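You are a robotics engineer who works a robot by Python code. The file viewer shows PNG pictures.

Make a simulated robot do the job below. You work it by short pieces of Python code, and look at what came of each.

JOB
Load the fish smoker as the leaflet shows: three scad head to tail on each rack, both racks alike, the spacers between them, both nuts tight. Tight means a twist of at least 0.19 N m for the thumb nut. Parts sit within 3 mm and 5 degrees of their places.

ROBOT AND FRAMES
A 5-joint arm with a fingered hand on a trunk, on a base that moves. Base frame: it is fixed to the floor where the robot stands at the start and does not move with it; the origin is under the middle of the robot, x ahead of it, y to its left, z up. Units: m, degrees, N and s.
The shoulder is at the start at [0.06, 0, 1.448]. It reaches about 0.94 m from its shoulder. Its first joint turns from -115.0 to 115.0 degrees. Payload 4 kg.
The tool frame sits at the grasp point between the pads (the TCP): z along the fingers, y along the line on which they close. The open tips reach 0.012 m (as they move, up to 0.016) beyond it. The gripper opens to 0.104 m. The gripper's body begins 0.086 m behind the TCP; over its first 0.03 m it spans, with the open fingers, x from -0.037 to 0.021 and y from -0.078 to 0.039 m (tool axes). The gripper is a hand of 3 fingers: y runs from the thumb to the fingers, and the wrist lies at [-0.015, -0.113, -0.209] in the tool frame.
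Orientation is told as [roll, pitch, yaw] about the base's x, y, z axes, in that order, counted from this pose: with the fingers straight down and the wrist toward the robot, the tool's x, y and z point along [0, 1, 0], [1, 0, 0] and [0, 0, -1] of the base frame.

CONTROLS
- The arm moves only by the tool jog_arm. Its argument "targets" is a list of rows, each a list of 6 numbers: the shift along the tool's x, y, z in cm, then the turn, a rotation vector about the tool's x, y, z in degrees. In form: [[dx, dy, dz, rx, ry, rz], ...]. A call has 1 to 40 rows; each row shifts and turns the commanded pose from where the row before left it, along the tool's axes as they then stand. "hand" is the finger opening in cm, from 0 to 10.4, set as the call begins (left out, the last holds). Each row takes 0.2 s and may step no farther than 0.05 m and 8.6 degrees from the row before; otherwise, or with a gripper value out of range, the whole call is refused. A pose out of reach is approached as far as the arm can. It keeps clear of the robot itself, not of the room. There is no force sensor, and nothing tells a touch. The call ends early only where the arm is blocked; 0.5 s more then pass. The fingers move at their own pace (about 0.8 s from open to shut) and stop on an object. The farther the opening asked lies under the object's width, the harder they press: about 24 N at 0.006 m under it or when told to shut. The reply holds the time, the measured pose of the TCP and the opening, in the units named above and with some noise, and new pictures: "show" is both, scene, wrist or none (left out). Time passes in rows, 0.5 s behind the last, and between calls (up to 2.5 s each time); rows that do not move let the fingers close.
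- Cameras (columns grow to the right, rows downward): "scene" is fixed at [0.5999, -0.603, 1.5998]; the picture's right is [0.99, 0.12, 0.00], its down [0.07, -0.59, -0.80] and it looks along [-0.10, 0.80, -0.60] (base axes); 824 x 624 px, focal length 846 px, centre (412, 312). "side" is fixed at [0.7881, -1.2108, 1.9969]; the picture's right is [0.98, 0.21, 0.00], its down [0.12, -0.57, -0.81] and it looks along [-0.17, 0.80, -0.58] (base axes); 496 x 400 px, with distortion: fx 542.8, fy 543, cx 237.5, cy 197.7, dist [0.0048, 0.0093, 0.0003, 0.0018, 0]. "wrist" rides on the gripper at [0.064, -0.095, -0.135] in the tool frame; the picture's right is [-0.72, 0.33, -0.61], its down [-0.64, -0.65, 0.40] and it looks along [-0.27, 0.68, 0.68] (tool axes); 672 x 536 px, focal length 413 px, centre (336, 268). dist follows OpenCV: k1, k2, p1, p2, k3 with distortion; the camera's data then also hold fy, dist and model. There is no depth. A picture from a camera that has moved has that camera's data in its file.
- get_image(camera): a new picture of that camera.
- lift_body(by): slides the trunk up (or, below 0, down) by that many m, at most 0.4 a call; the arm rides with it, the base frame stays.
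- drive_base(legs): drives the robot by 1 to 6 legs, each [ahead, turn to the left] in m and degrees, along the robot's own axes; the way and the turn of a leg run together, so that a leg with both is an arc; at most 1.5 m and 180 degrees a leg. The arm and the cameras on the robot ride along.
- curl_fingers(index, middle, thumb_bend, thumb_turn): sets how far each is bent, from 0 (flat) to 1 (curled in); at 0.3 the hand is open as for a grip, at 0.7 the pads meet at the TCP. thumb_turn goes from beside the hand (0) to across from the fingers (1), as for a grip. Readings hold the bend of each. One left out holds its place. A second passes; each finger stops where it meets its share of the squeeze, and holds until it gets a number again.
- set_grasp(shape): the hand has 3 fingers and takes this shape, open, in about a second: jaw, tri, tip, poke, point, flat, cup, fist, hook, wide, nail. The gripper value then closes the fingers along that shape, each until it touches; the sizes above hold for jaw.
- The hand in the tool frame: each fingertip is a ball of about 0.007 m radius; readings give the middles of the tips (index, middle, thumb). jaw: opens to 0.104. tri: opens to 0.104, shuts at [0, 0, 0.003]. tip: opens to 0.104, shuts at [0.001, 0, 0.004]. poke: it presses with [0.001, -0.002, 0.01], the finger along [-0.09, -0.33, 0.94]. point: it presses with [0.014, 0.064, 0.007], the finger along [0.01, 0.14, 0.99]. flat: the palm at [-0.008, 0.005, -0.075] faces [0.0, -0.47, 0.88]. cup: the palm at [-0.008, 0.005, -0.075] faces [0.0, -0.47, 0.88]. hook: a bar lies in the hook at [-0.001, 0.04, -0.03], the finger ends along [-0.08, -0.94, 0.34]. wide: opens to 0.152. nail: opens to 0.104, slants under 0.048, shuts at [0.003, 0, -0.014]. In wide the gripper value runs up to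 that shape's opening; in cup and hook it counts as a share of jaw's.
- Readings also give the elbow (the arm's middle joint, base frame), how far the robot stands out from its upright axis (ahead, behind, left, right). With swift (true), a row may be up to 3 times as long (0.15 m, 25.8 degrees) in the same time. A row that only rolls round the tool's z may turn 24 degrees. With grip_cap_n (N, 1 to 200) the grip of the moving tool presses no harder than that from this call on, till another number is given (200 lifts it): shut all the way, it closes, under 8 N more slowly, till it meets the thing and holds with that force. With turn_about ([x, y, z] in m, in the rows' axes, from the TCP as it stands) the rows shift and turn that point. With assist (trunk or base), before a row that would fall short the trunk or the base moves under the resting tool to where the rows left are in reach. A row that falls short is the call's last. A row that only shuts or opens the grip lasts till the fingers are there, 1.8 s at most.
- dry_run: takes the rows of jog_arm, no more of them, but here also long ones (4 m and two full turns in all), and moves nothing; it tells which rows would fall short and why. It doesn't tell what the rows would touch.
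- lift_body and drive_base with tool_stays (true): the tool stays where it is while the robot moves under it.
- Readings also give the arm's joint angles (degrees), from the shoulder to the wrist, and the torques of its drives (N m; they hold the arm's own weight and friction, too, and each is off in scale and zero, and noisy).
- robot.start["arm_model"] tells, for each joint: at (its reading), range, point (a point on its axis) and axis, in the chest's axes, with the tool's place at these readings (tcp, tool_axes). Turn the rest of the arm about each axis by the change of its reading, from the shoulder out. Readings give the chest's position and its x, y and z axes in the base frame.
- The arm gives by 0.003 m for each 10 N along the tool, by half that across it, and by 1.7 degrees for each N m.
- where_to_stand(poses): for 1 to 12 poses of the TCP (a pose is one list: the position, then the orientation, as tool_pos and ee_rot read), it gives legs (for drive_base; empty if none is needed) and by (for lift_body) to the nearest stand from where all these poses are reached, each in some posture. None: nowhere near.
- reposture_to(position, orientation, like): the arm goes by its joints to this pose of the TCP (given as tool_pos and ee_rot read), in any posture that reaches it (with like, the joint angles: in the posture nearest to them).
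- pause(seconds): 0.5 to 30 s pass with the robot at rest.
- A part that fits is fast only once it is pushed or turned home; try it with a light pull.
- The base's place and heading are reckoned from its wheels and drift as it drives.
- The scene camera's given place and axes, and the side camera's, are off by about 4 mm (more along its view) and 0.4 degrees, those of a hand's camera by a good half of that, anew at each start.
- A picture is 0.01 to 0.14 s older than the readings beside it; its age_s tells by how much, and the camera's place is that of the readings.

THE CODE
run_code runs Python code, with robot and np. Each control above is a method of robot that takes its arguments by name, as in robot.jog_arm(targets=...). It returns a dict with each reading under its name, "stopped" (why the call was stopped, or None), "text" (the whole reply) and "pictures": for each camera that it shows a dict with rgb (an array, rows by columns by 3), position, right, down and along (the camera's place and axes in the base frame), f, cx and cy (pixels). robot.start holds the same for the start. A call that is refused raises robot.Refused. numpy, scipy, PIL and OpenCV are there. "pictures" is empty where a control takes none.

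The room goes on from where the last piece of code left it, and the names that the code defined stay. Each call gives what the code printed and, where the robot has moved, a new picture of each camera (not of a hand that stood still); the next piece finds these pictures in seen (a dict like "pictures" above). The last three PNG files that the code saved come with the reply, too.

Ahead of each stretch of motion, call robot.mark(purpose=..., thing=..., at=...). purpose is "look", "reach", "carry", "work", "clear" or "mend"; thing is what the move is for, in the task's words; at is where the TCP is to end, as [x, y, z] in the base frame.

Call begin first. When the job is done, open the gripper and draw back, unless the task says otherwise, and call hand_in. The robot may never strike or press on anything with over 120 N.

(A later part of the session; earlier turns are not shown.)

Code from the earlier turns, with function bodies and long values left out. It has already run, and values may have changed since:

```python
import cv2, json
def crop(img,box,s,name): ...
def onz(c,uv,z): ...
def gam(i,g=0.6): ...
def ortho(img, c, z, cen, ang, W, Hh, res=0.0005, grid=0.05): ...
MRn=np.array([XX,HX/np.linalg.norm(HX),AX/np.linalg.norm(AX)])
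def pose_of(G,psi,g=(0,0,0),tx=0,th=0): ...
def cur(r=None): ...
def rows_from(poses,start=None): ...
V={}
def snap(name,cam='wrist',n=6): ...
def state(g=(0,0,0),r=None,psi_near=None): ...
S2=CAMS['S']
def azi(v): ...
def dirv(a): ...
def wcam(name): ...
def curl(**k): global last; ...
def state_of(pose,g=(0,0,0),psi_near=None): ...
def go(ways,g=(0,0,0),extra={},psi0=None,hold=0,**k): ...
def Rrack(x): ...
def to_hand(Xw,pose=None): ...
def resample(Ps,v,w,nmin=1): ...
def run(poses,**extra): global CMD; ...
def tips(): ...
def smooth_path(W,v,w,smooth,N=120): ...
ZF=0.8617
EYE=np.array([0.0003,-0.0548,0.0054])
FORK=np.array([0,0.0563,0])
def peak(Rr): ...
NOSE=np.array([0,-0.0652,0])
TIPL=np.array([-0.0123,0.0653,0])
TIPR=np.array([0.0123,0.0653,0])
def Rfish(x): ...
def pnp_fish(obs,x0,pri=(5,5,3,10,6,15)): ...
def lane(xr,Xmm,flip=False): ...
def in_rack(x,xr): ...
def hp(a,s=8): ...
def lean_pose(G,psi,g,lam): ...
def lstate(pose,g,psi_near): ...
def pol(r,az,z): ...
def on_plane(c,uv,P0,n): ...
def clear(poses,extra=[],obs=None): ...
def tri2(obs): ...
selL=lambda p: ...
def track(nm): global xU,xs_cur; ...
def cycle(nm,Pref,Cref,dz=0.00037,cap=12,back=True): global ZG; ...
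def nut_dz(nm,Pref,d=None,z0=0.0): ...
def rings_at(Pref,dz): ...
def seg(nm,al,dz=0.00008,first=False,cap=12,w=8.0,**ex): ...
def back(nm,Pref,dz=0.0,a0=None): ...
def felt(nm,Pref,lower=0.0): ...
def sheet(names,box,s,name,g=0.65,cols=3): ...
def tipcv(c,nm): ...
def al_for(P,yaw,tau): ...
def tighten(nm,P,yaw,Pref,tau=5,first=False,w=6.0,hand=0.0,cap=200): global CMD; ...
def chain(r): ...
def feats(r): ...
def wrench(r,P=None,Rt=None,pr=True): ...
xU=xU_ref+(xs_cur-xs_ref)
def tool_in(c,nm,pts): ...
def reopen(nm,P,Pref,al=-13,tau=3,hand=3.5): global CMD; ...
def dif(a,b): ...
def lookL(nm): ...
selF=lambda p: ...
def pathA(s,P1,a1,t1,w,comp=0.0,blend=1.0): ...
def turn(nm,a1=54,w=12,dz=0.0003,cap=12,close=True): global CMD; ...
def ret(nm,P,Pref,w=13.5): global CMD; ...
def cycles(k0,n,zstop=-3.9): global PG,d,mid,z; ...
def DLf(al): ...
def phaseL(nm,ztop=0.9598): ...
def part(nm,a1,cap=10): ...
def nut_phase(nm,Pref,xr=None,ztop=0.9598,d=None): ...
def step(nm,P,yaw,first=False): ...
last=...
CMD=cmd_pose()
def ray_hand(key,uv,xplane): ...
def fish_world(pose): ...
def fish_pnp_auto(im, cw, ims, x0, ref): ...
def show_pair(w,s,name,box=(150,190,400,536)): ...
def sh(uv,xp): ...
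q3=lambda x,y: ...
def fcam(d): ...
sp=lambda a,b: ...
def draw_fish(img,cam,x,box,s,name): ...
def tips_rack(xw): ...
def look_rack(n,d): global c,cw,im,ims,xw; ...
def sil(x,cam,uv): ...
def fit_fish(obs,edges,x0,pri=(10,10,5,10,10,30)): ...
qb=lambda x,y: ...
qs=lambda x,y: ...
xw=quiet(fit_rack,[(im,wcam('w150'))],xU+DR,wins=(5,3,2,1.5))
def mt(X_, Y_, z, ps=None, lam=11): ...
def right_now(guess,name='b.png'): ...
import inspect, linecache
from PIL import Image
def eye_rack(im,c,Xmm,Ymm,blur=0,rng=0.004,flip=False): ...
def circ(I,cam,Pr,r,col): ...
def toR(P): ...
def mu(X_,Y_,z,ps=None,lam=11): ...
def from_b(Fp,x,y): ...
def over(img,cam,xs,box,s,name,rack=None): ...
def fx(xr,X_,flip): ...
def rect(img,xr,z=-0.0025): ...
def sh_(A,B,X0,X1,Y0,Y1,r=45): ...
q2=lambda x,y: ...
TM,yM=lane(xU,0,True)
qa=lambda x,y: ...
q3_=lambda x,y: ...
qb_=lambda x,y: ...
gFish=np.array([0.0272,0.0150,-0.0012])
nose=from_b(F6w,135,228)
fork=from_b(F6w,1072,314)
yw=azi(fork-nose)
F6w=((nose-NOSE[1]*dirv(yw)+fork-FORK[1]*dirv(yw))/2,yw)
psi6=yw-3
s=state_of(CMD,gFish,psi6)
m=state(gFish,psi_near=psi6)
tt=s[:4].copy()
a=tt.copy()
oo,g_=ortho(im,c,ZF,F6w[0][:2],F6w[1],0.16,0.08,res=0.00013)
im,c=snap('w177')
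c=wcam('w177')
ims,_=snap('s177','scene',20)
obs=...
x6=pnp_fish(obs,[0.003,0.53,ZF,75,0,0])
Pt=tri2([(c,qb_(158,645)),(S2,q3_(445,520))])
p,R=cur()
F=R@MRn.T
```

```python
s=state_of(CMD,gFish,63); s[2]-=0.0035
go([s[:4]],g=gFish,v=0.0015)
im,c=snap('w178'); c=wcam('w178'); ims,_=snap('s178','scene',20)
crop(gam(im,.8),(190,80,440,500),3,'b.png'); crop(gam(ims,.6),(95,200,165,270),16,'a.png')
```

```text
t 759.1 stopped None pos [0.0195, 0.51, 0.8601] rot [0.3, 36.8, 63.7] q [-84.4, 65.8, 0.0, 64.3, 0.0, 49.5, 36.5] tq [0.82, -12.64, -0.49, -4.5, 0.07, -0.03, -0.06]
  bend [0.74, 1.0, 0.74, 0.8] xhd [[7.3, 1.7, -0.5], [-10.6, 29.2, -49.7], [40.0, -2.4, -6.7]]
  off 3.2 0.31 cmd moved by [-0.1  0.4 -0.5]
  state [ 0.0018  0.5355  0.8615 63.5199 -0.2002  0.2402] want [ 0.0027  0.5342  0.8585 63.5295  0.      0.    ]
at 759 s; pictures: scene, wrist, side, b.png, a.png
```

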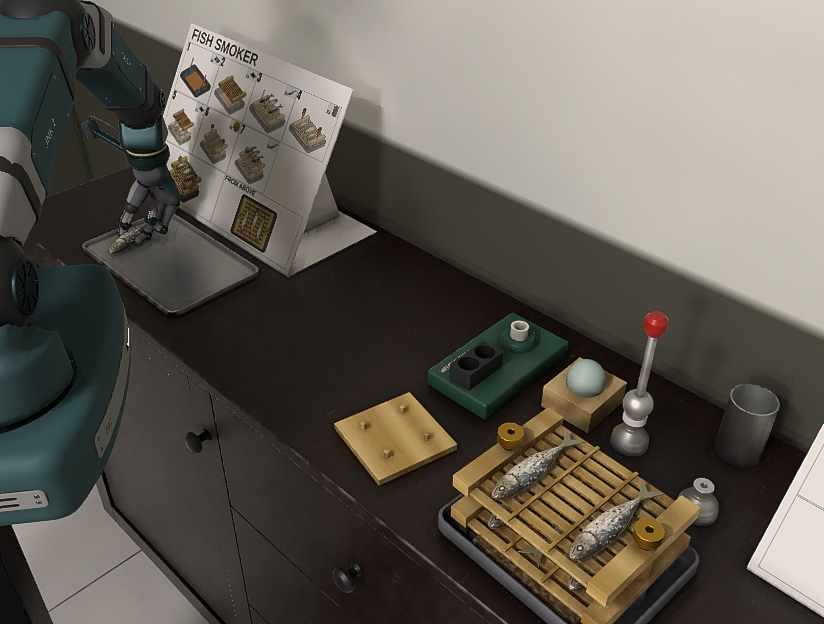

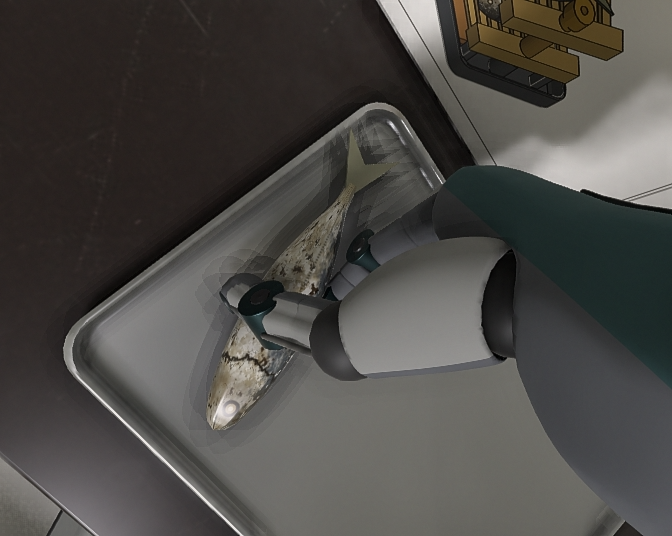

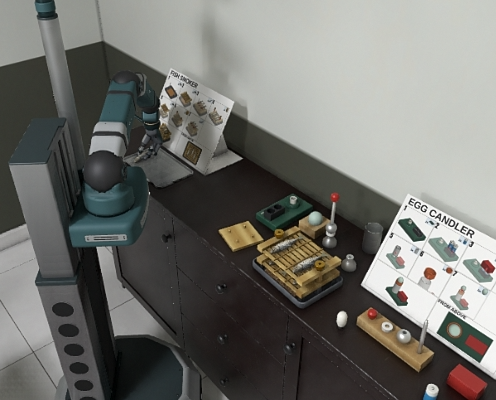

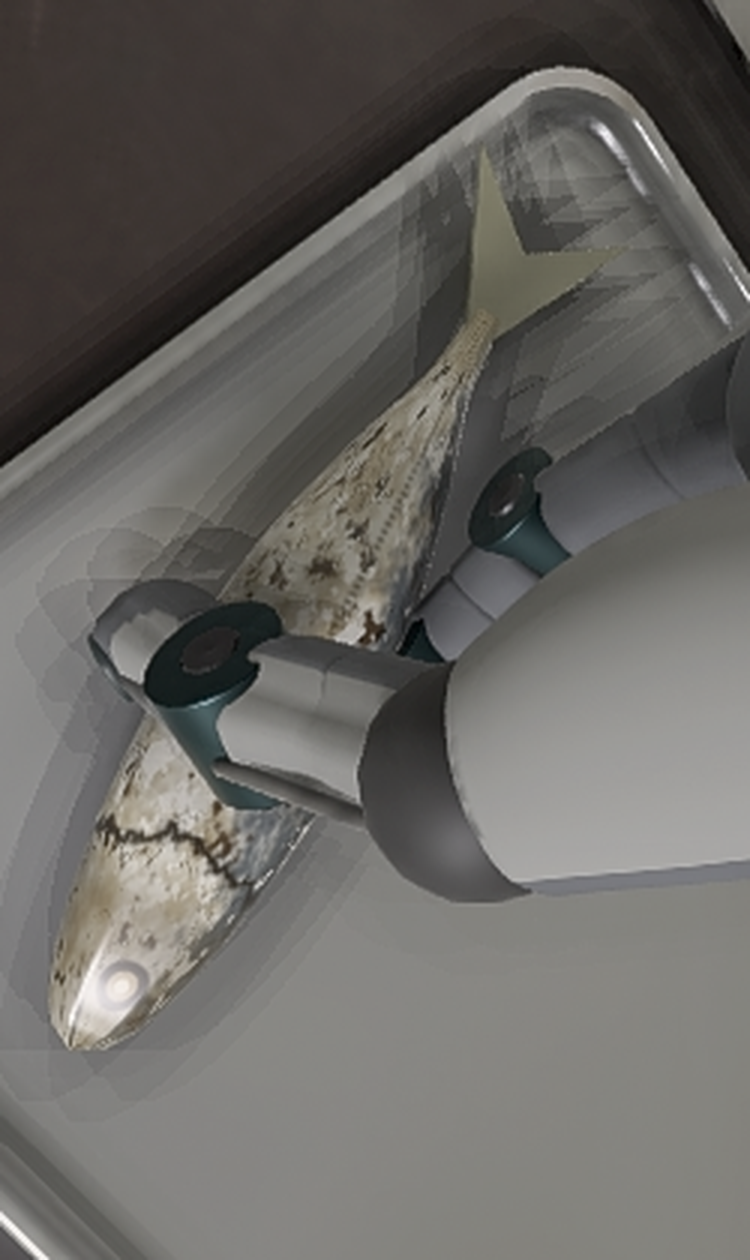

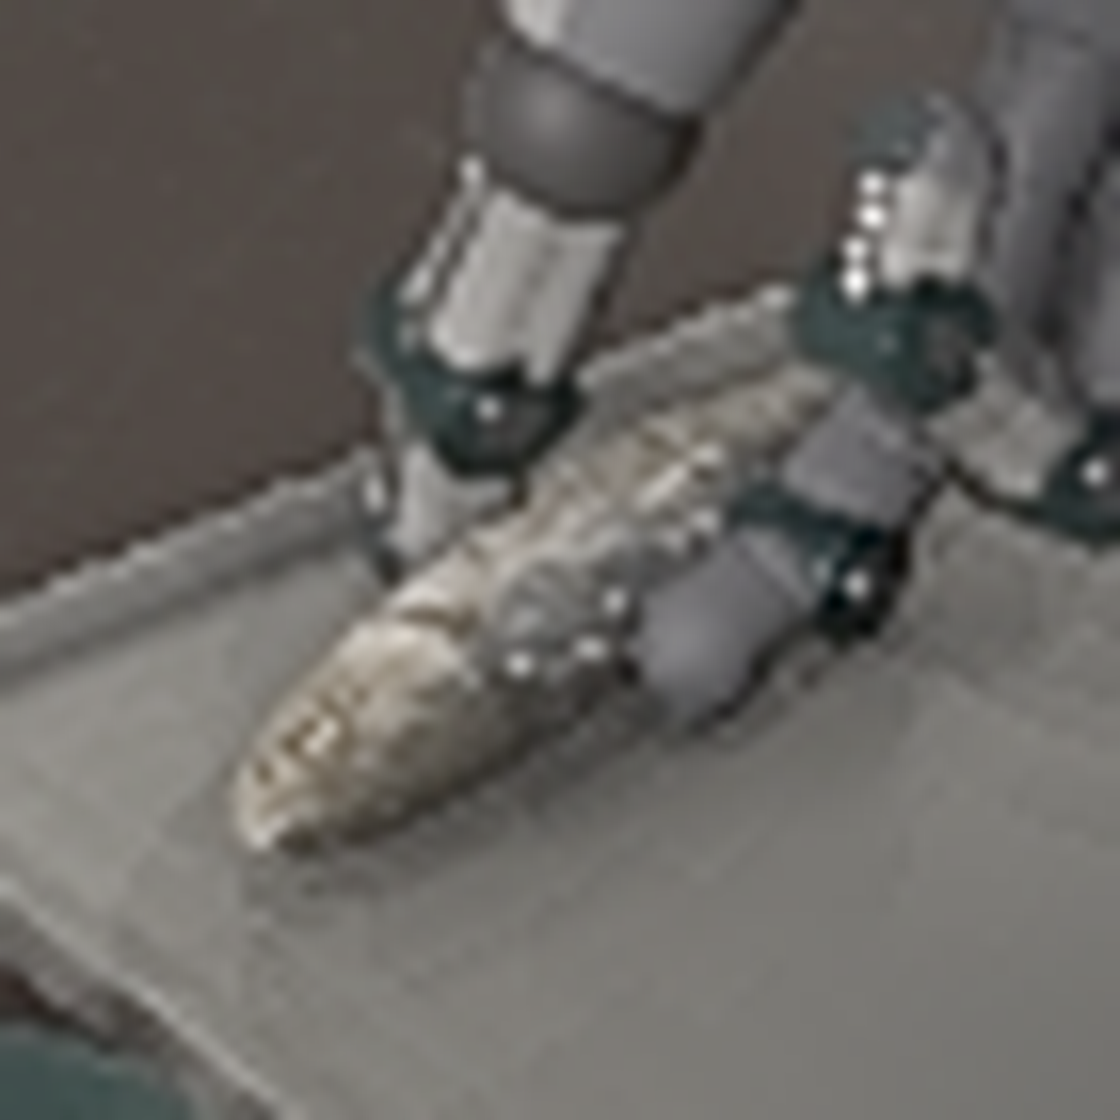

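```python
robot.mark(purpose='carry',thing='scad 6 to the middle lane of the upper rack',at=[float(v) for v in pose_of(TM,yM-360-11,gFish)[0]])
s=state_of(CMD,gFish,63); s[2]+=0.0125
go([s[:4]],g=gFish,v=0.003)
im,c=snap('w179'); c=wcam('w179'); ims,_=snap('s179','scene',20)
crop(gam(im,.8),(190,80,440,500),3,'b.png'); crop(gam(ims,.6),(95,200,165,270),16,'a.png')
```

```text
t 760.3 stopped None pos [0.0209, 0.5097, 0.8681] rot [0.1, 36.9, 63.5] q [-84.3, 64.8, 0.0, 64.8, 0.0, 50.5, 36.5] tq [0.56, -17.41, -0.63, -7.65, 0.04, 0.04, -0.04]
  bend [0.73, 1.0, 0.77, 0.81] xhd [[7.7, 2.4, 0.4], [-10.6, 29.2, -49.7], [39.8, -2.0, -5.9]]
  state [ 0.0033  0.5353  0.8694 63.4399 -0.1005  0.08  ] want [ 0.0026  0.5346  0.8705 63.5282  0.      0.    ]
at 760 s; pictures: scene, wrist, side, b.png, a.png
```

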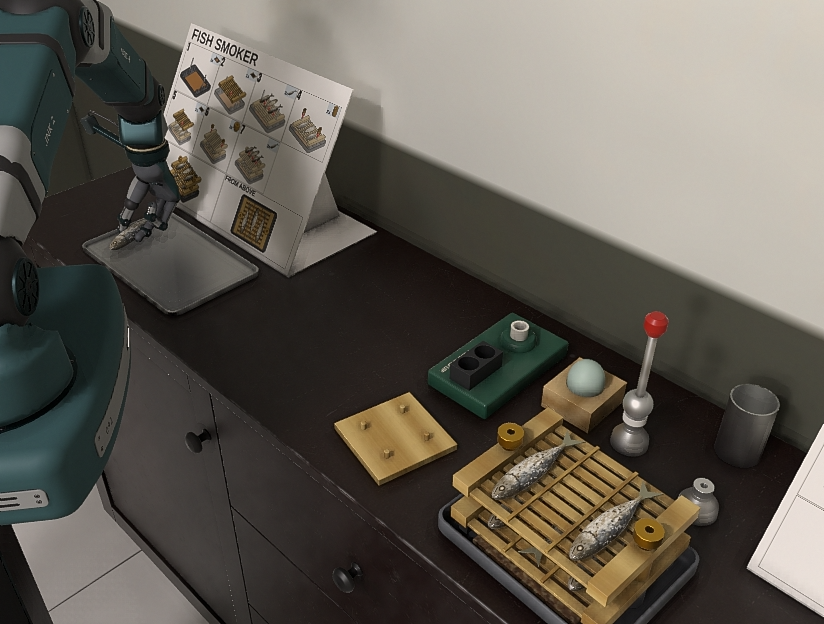

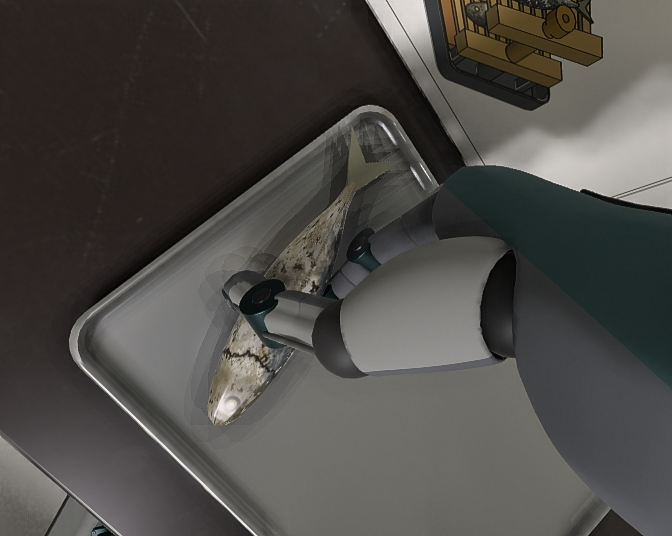

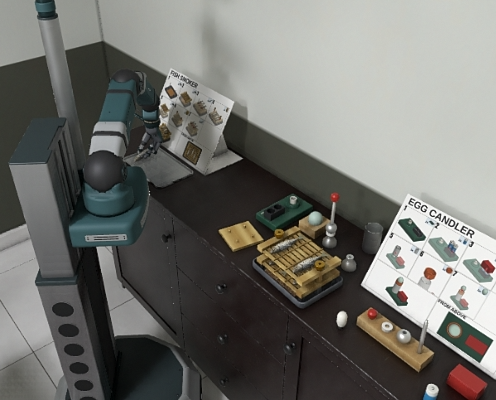

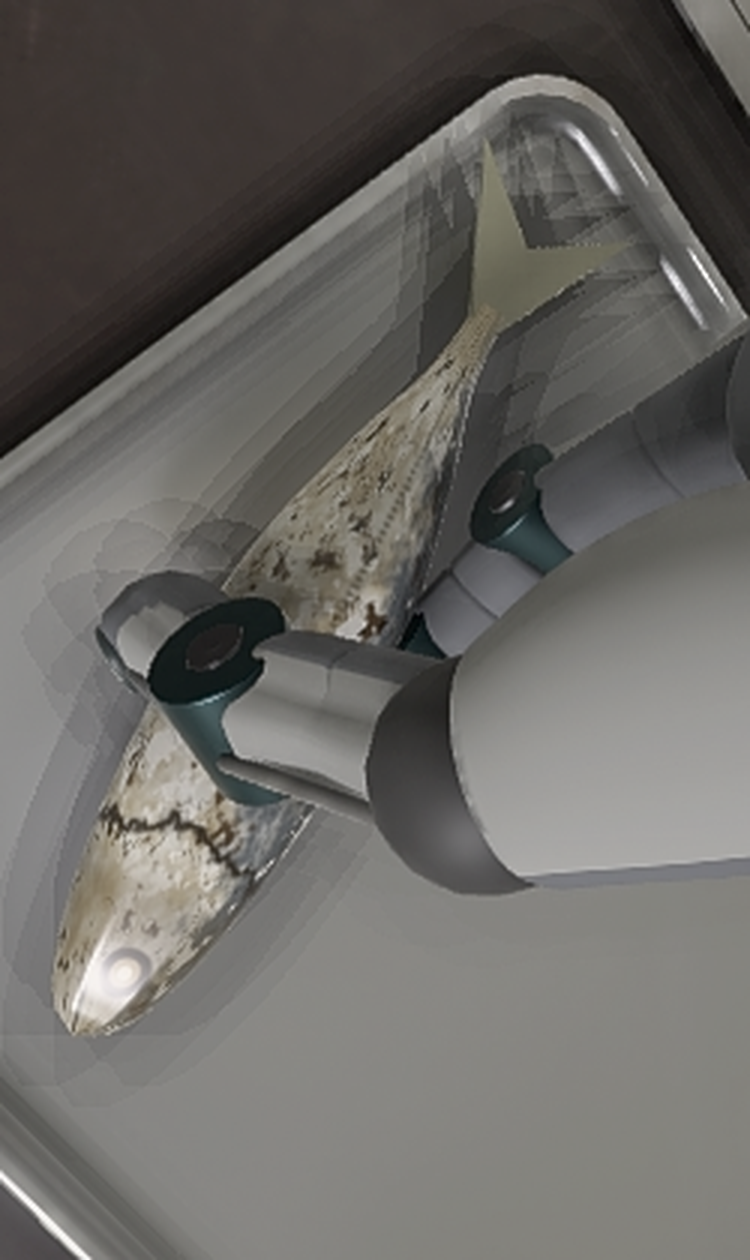

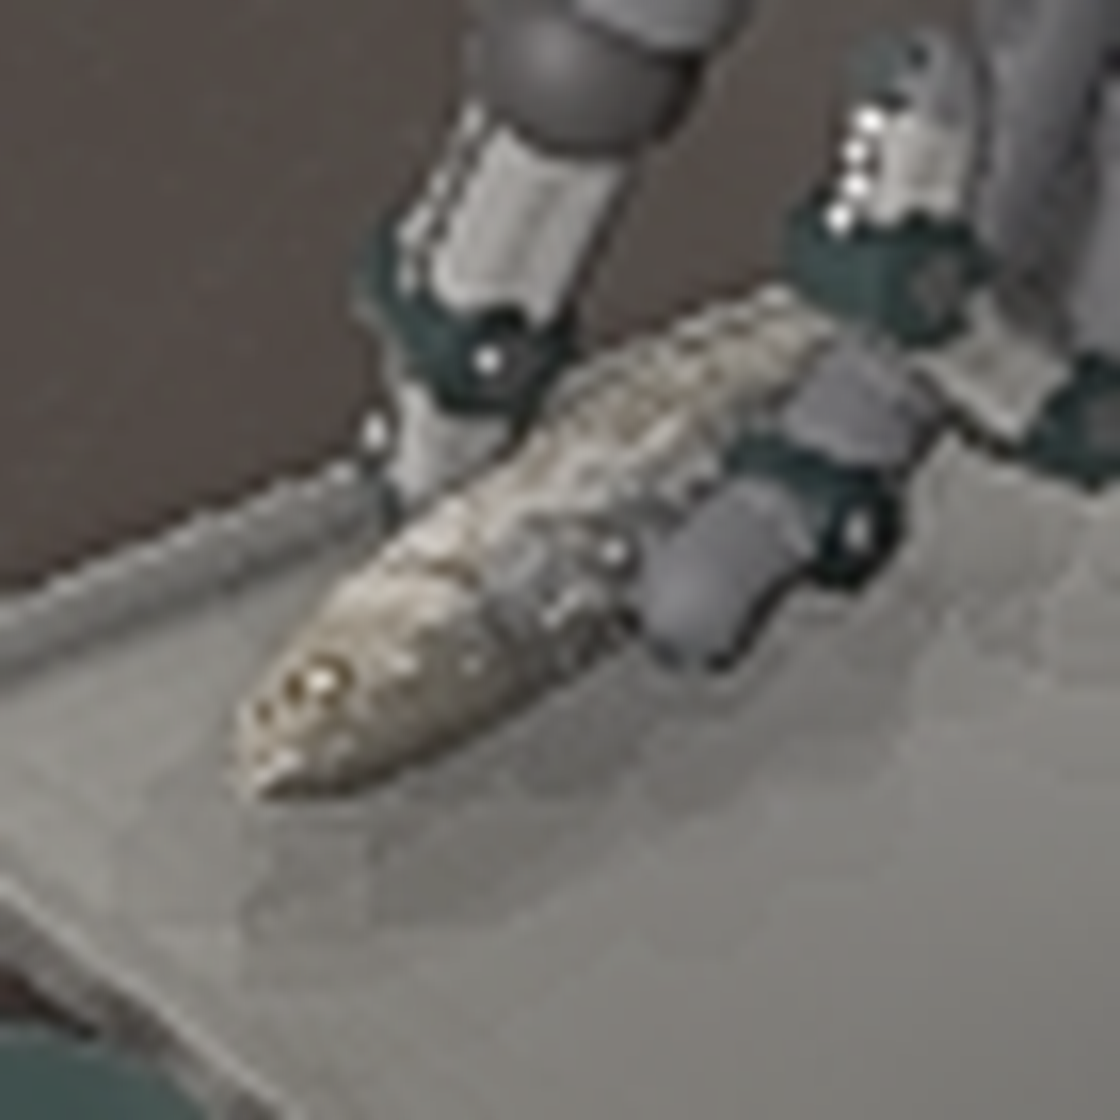

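```python
def drift(k0,k1,pts,h=16,r=8):
    A=V[k0][0].astype(np.float32).mean(2); B=V[k1][0].astype(np.float32).mean(2); out=[]
    for x,y in pts:
        x,y=int(x),int(y); T=hp(A[y-h:y+h,x-h:x+h]); S=hp(B[y-h-r:y+h+r,x-h-r:x+h+r]); i,j,mx=peak(cv2.matchTemplate(S,T,cv2.TM_CCOEFF_NORMED)); out.append([round(i-r,2),round(j-r,2),round(mx,2)])
    return out
PTS=[qb_(175,845),qb_(340,560),qb_(215,650)]
s=state_of(CMD,gFish,63); t=s[:4].copy(); t[:3]+=[0.008,-0.012,0.016]; t[3]-=5
go([t],g=gFish,v=0.006)
im,c=snap('w180'); c=wcam('w180'); ims,_=snap('s180','scene',20)
print(drift('w178','w179',PTS,h=12),drift('w179','w180',PTS,h=12))
crop(gam(im,.8),(190,80,440,500),3,'b.png'); crop(gam(ims,.6),(95,190,175,265),14,'a.png')
```

```text
t 761.5 stopped None pos [0.025, 0.4953, 0.8854] rot [0.0, 36.9, 58.3] q [-84.0, 60.0, 0.0, 71.5, 0.0, 48.5, 41.3] tq [0.54, -16.46, -0.63, -7.75, 0.03, 0.03, -0.11]
  bend [0.73, 1.0, 0.77, 0.81] xhd [[7.7, 2.4, 0.4], [-10.6, 29.2, -49.7], [39.8, -2.0, -5.9]]
  state [ 0.0097  0.5224  0.8866 58.3    -0.1005 -0.    ] want [ 0.0106  0.5226  0.8865 58.5282  0.      0.    ]
[[np.float32(0.92), np.float32(-3.76), 0.97], [np.float32(0.94), np.float32(-2.52), 0.91], [np.float32(0.99), np.float32(-1.04), 0.75]] [[np.float32(-0.02), np.float32(-0.08), 0.98], [np.float32(-0.0), np.float32(-0.02), 0.98], [np.float32(-0.18), np.float32(-0.06), 0.81]]
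at 761 s; pictures: scene, wrist, side, b.png, a.png
```

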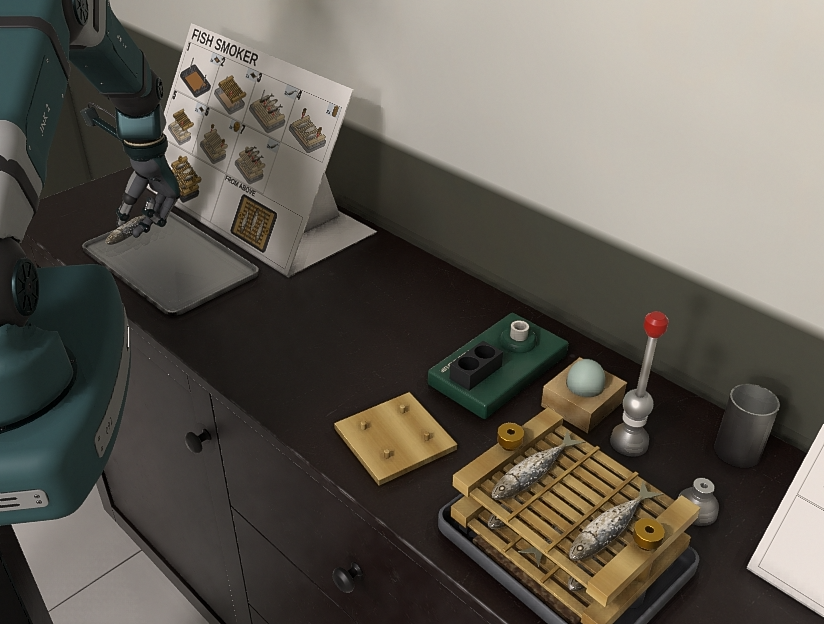

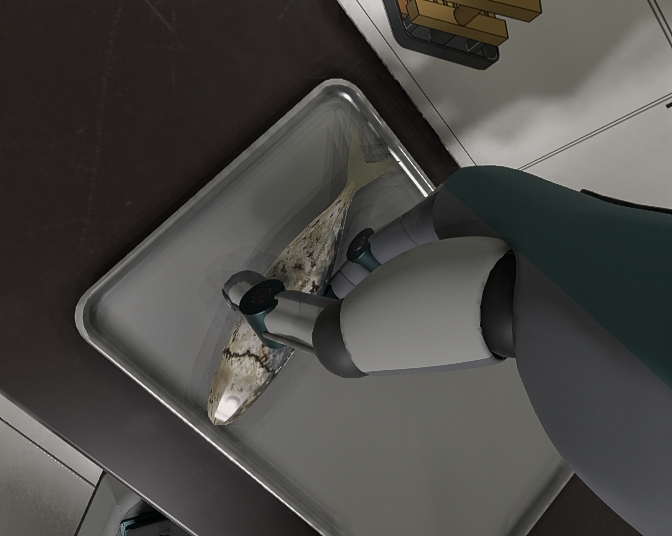

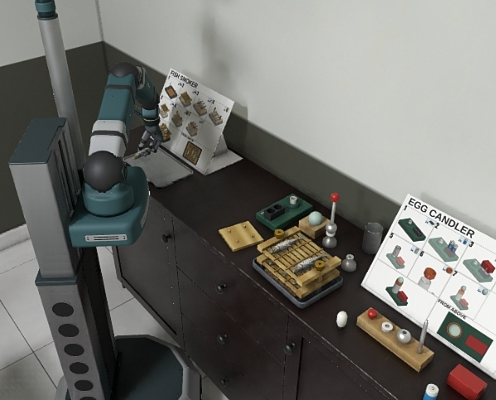

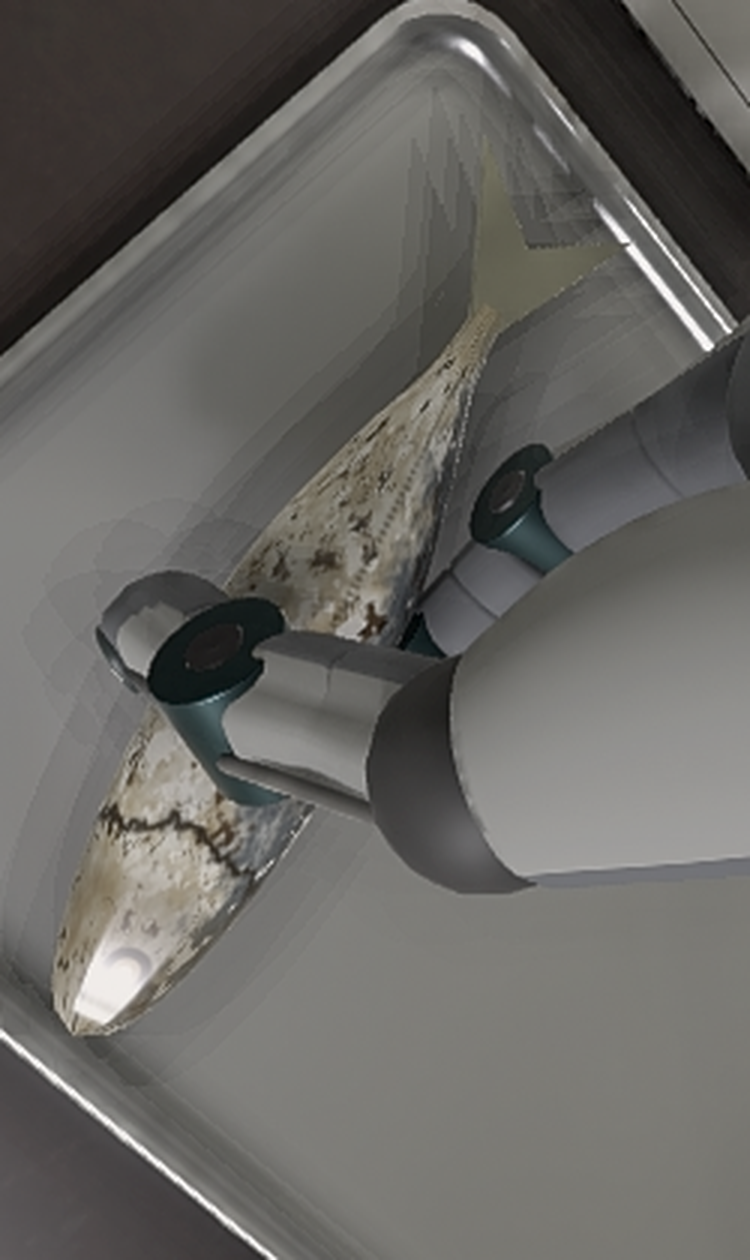

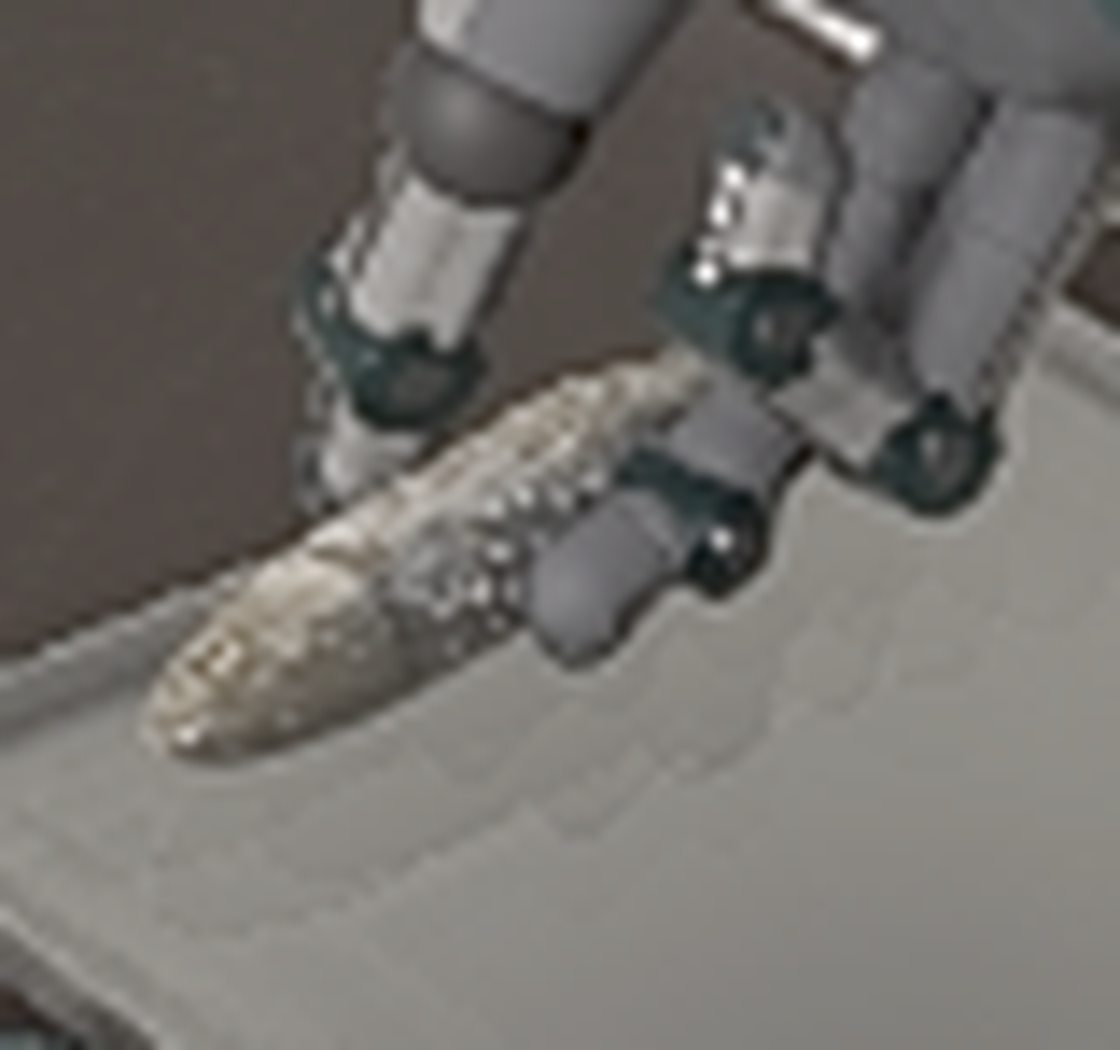

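```python
q4=lambda x,y:np.array([95+x/14,190+y/14])
obs=[(c,EYE,qb_(126,971),.8),(c,FORK,qb_(526,247),.6),(c,TIPL,qb_(486,140),1),(c,TIPR,qb_(628,245),1),(c,NOSE,qb_(75,1034),1),(S2,EYE,q4(222,658),.5),(S2,NOSE,q4(160,742),1)]
x6=pnp_fish(obs,[0.01,0.52,0.886,70,0,0]); gI=to_hand(x6[:3]); yI=x6[3]-state(psi_near=60)[3]; print(x6.round(4),(gI*1000).round(1),yI)
p,R=cur(); F=R@MRn.T; RfH=F.T@Rfish(x6)
fishpts=np.array([gI+RfH@np.array([0,d,0]) for d in np.linspace(-0.066,0.066,12)]+[gI+RfH@TIPL,gI+RfH@TIPR])
hp_=lambda cam,uv,xp: to_hand(on_plane(cam,uv,p+F[:,0]*xp,F[:,0]))
itip=hp_(S2,q4(578,600),0.0065); idip=hp_(S2,q4(725,550),-0.002); mpip=hp_(S2,q4(945,458),-0.019); mdip=hp_(S2,q4(778,325),-0.019); ipip=hp_(c,qb_(508,490),0.0145)
ttip=to_hand(tri2([(c,qb_(163,628)),(S2,q4(365,465))]))
print([ (q*1000).round(1) for q in (itip,idip,ipip,mpip,mdip,ttip)])
BALLS={'itip':(itip,7),'idip':(np.r_[0.006,idip[1:]],7.5),'ipip':(np.r_[0.006,ipip[1:]],8),'mpip':(np.r_[-0.011,mpip[1:]],8),'mpip_out':(np.r_[-0.018,mpip[1:]],8),'ttip':(ttip,8)}
TM,yM=lane(xU,0,True)
for LAM in (0,4,7,10):
    psiT=yM-360-yI; pose=lean_pose(TM,psiT,gI,LAM); xf_=fish_world(pose); print(LAM,round(psiT,1),in_rack(xf_,xU)); F_=pose[1]@MRn.T
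    for k,(q,r) in BALLS.items():
        w=(pose[0]+F_@q-xU[:3])@Rrack(xU)*1000; print('  ',k,w.round(1),'bottom over slats',round(w[2]-r+11,1))
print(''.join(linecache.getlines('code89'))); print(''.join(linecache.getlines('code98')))
```

```text
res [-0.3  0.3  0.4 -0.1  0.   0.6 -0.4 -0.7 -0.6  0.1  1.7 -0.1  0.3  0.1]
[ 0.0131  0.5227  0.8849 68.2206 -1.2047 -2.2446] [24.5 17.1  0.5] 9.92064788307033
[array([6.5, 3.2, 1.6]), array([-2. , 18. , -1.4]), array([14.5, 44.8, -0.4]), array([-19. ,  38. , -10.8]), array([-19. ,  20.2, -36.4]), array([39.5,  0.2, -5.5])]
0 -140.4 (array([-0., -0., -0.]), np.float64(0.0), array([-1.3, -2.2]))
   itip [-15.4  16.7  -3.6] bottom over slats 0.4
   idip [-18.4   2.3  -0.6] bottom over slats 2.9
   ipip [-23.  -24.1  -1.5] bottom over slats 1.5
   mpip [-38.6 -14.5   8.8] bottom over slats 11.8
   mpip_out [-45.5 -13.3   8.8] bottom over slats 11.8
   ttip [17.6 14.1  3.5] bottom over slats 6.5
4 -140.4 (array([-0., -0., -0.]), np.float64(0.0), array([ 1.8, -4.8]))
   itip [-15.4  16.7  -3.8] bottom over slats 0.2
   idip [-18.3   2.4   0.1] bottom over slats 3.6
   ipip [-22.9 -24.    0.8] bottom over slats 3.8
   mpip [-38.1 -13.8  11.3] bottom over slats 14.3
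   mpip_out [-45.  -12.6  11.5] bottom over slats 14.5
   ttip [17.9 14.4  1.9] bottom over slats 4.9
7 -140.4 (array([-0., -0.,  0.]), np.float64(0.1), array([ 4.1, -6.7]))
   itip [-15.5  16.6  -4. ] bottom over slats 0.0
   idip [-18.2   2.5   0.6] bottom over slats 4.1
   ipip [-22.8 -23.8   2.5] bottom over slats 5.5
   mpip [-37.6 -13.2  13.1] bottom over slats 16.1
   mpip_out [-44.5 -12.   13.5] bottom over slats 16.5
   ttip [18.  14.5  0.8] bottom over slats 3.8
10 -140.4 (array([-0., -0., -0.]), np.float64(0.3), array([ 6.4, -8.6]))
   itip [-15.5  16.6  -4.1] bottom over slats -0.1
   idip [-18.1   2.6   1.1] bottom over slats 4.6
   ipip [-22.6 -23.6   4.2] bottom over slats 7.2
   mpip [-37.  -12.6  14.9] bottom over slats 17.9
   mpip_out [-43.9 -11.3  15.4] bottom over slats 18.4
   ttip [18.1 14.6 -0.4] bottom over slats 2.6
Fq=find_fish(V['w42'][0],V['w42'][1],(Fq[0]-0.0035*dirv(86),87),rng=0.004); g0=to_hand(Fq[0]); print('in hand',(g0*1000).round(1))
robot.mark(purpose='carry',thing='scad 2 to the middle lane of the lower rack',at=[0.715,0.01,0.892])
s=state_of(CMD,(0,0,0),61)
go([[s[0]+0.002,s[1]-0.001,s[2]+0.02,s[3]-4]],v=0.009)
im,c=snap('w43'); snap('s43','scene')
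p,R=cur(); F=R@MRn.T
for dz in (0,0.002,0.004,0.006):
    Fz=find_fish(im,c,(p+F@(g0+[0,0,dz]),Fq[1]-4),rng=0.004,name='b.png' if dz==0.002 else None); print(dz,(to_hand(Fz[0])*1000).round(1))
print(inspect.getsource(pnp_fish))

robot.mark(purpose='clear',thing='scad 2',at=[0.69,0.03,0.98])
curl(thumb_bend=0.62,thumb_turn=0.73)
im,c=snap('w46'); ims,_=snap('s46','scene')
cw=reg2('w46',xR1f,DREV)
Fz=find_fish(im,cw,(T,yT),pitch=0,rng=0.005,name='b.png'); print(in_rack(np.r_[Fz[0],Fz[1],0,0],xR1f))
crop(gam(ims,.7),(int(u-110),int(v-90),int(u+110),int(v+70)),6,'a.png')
at 761 s; pictures: none, as the robot has not moved
```

```python
LAM=8.5; psiT=yM-360-yI-0.1
s=lstate(CMD,gI,58); dp=psiT-s[3]
ways=[pol(0.565,98,0.925)+[s[3]+dp*0.06,0],pol(0.49,78,0.985)+[s[3]+dp*0.28,1],pol(0.465,48,1.015)+[s[3]+dp*0.58,4],pol(0.495,20,1.015)+[s[3]+dp*0.88,7],[TM[0]-0.002,TM[1]+0.002,TM[2]+0.058,psiT,LAM],[TM[0],TM[1],TM[2]+0.02,psiT,LAM]]
D=smooth_path([s]+ways,0.04,7.2,0.7,N=300); poses=resample([lean_pose(a[:3],a[3],gI,a[4]) for a in D],0.04,7.2,1); print(len(poses),clear(poses,[fishpts]))
for P in poses[-9:]:
    xf_=fish_world(P); print(in_rack(xf_,xU), round(1000*(min((P[0]+(P[1]@MRn.T)@q)[2] for q in fishpts)-0.94),1))
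print(robot.dry_run(targets=rows_from(poses,CMD))['text'][:200])
```

```text
30 {'leaf': (np.float64(58.6), 0), 'rod': (np.float64(83.2), 26), 'posts': (np.float64(37.6), 29)}
(array([-202.8,   40.5,   77.4]), np.float64(44.7), array([ 1.3, -7.6])) 73.5
(array([-175.3,   36.4,   77.4]), np.float64(37.7), array([ 1.9, -7.7])) 72.8
(array([-148.3,   32.4,   77.2]), np.float64(30.8), array([ 2.5, -7.7])) 72.0
(array([-120.7,   27.5,   75.9]), np.float64(24.2), array([ 3. , -7.7])) 70.0
(array([-91.2,  21.2,  72.3]), np.float64(17.8), array([ 3.6, -7.7])) 65.7
(array([-61.3,  14.2,  67.5]), np.float64(11.8), array([ 4.2, -7.8])) 60.2
(array([-32.7,   7.4,  61.1]), np.float64(6.1), array([ 4.7, -7.7])) 53.2
(array([-9.7,  2.1, 45.5]), np.float64(1.7), array([ 5.1, -7.6])) 37.1
(array([-0.,  0., 20.]), np.float64(0.1), array([ 5.3, -7.6])) 11.5
every row is in reach
fingertips at the last pose, as now bent (base frame): [[0.698, 0.016, 0.957], [0.674, 0.014, 1.011], [0.723, -0.006, 0.96]]
at 761 s; pictures: scene, wrist, side
```

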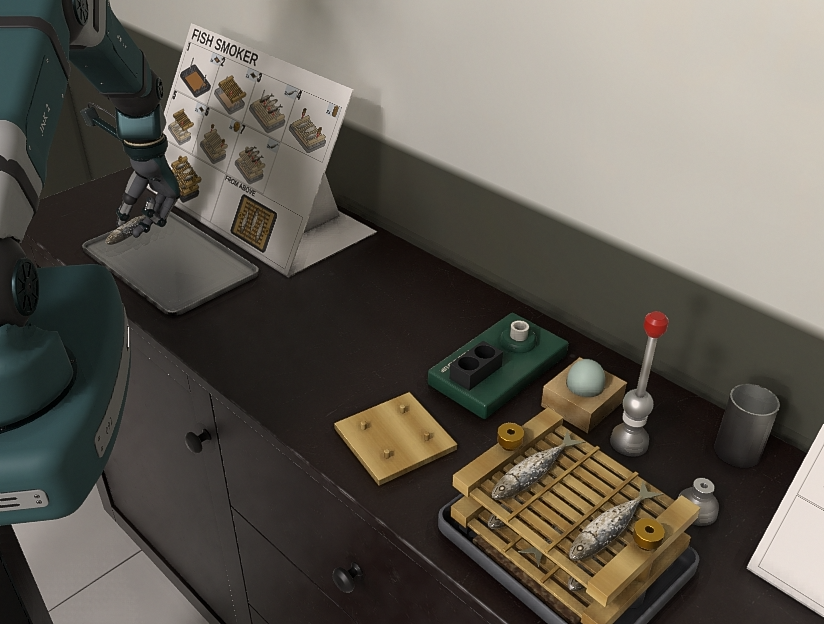

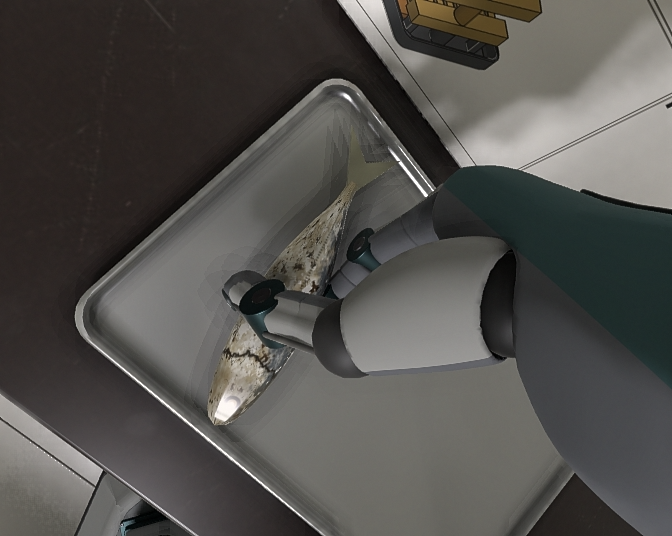

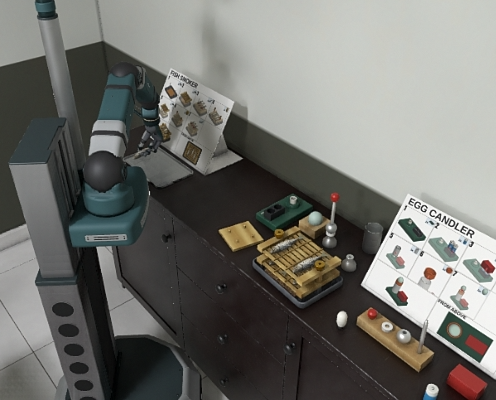

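```python
def mid(Pa,Pb,f):
    a=lstate(Pa,gI,0); b=lstate(Pb,gI,a[3]); x=a+(b-a)*f; return lean_pose(x[:3],x[3],gI,x[4])
poses2=[mid(CMD,poses[0],0.35)]+poses[:-1]+[mid(poses[-2],poses[-1],0.55),mid(poses[-2],poses[-1],0.87),poses[-1]]
robot.mark(purpose='carry',thing='scad 6 to the middle lane of the upper rack',at=[float(v) for v in lean_pose(TM,psiT,gI,LAM)[0]])
run(poses2)
print(track('181t'))
look_rack('181',np.r_[-0.006,0.0005,0,0,0,0])
print(drift('w180','w181',PTS,h=12))
print('by arm',in_rack(fish_world(cur()),xU),'by wrist',in_rack(fish_world(cur()),xw))
crop(gam(ims,.7),(470,420,680,600),6,'a.png'); Image.fromarray(gam(im,.7)).resize((1344,1072),Image.BICUBIC).save('b.png')
draw_fish(ims,S2,fish_world(cur()),(490,440,650,580),8,'c.png')
```

```text
t 768.4 stopped None pos [0.6961, 0.0233, 0.9575] rot [-4.8, 29.6, -143.0] q [5.6, 43.1, 0.0, 90.4, 0.0, 54.9, 150.5] tq [0.07, -14.44, -0.59, -7.06, 0.06, 0.1, -0.01]
  bend [0.73, 1.0, 0.77, 0.81] xhd [[7.7, 2.4, 0.4], [-10.6, 29.2, -49.7], [39.8, -0.6, -7.1]]
[-1.74 -9.05 -4.05]
 diff [-6.7  -0.04  0.09 -0.07 -1.08 -0.28]
 tips [[-8.1, 23.0, 16.9], [-24.8, 5.5, 71.6], [24.7, 21.1, 21.0]]
[[np.float32(-0.39), np.float32(-0.91), 0.89], [np.float32(-0.18), np.float32(-0.89), 0.92], [np.float32(-6.22), np.float32(4.8), 0.67]]
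by arm (array([ 0.6,  1.4, 19.9]), np.float64(0.2), array([ 5.2, -7.6])) by wrist (array([ 6. ,  5.7, 19.7]), np.float64(0.2), array([ 5.2, -7.6]))
at 768 s; pictures: scene, wrist, side, a.png, b.png, c.png
```

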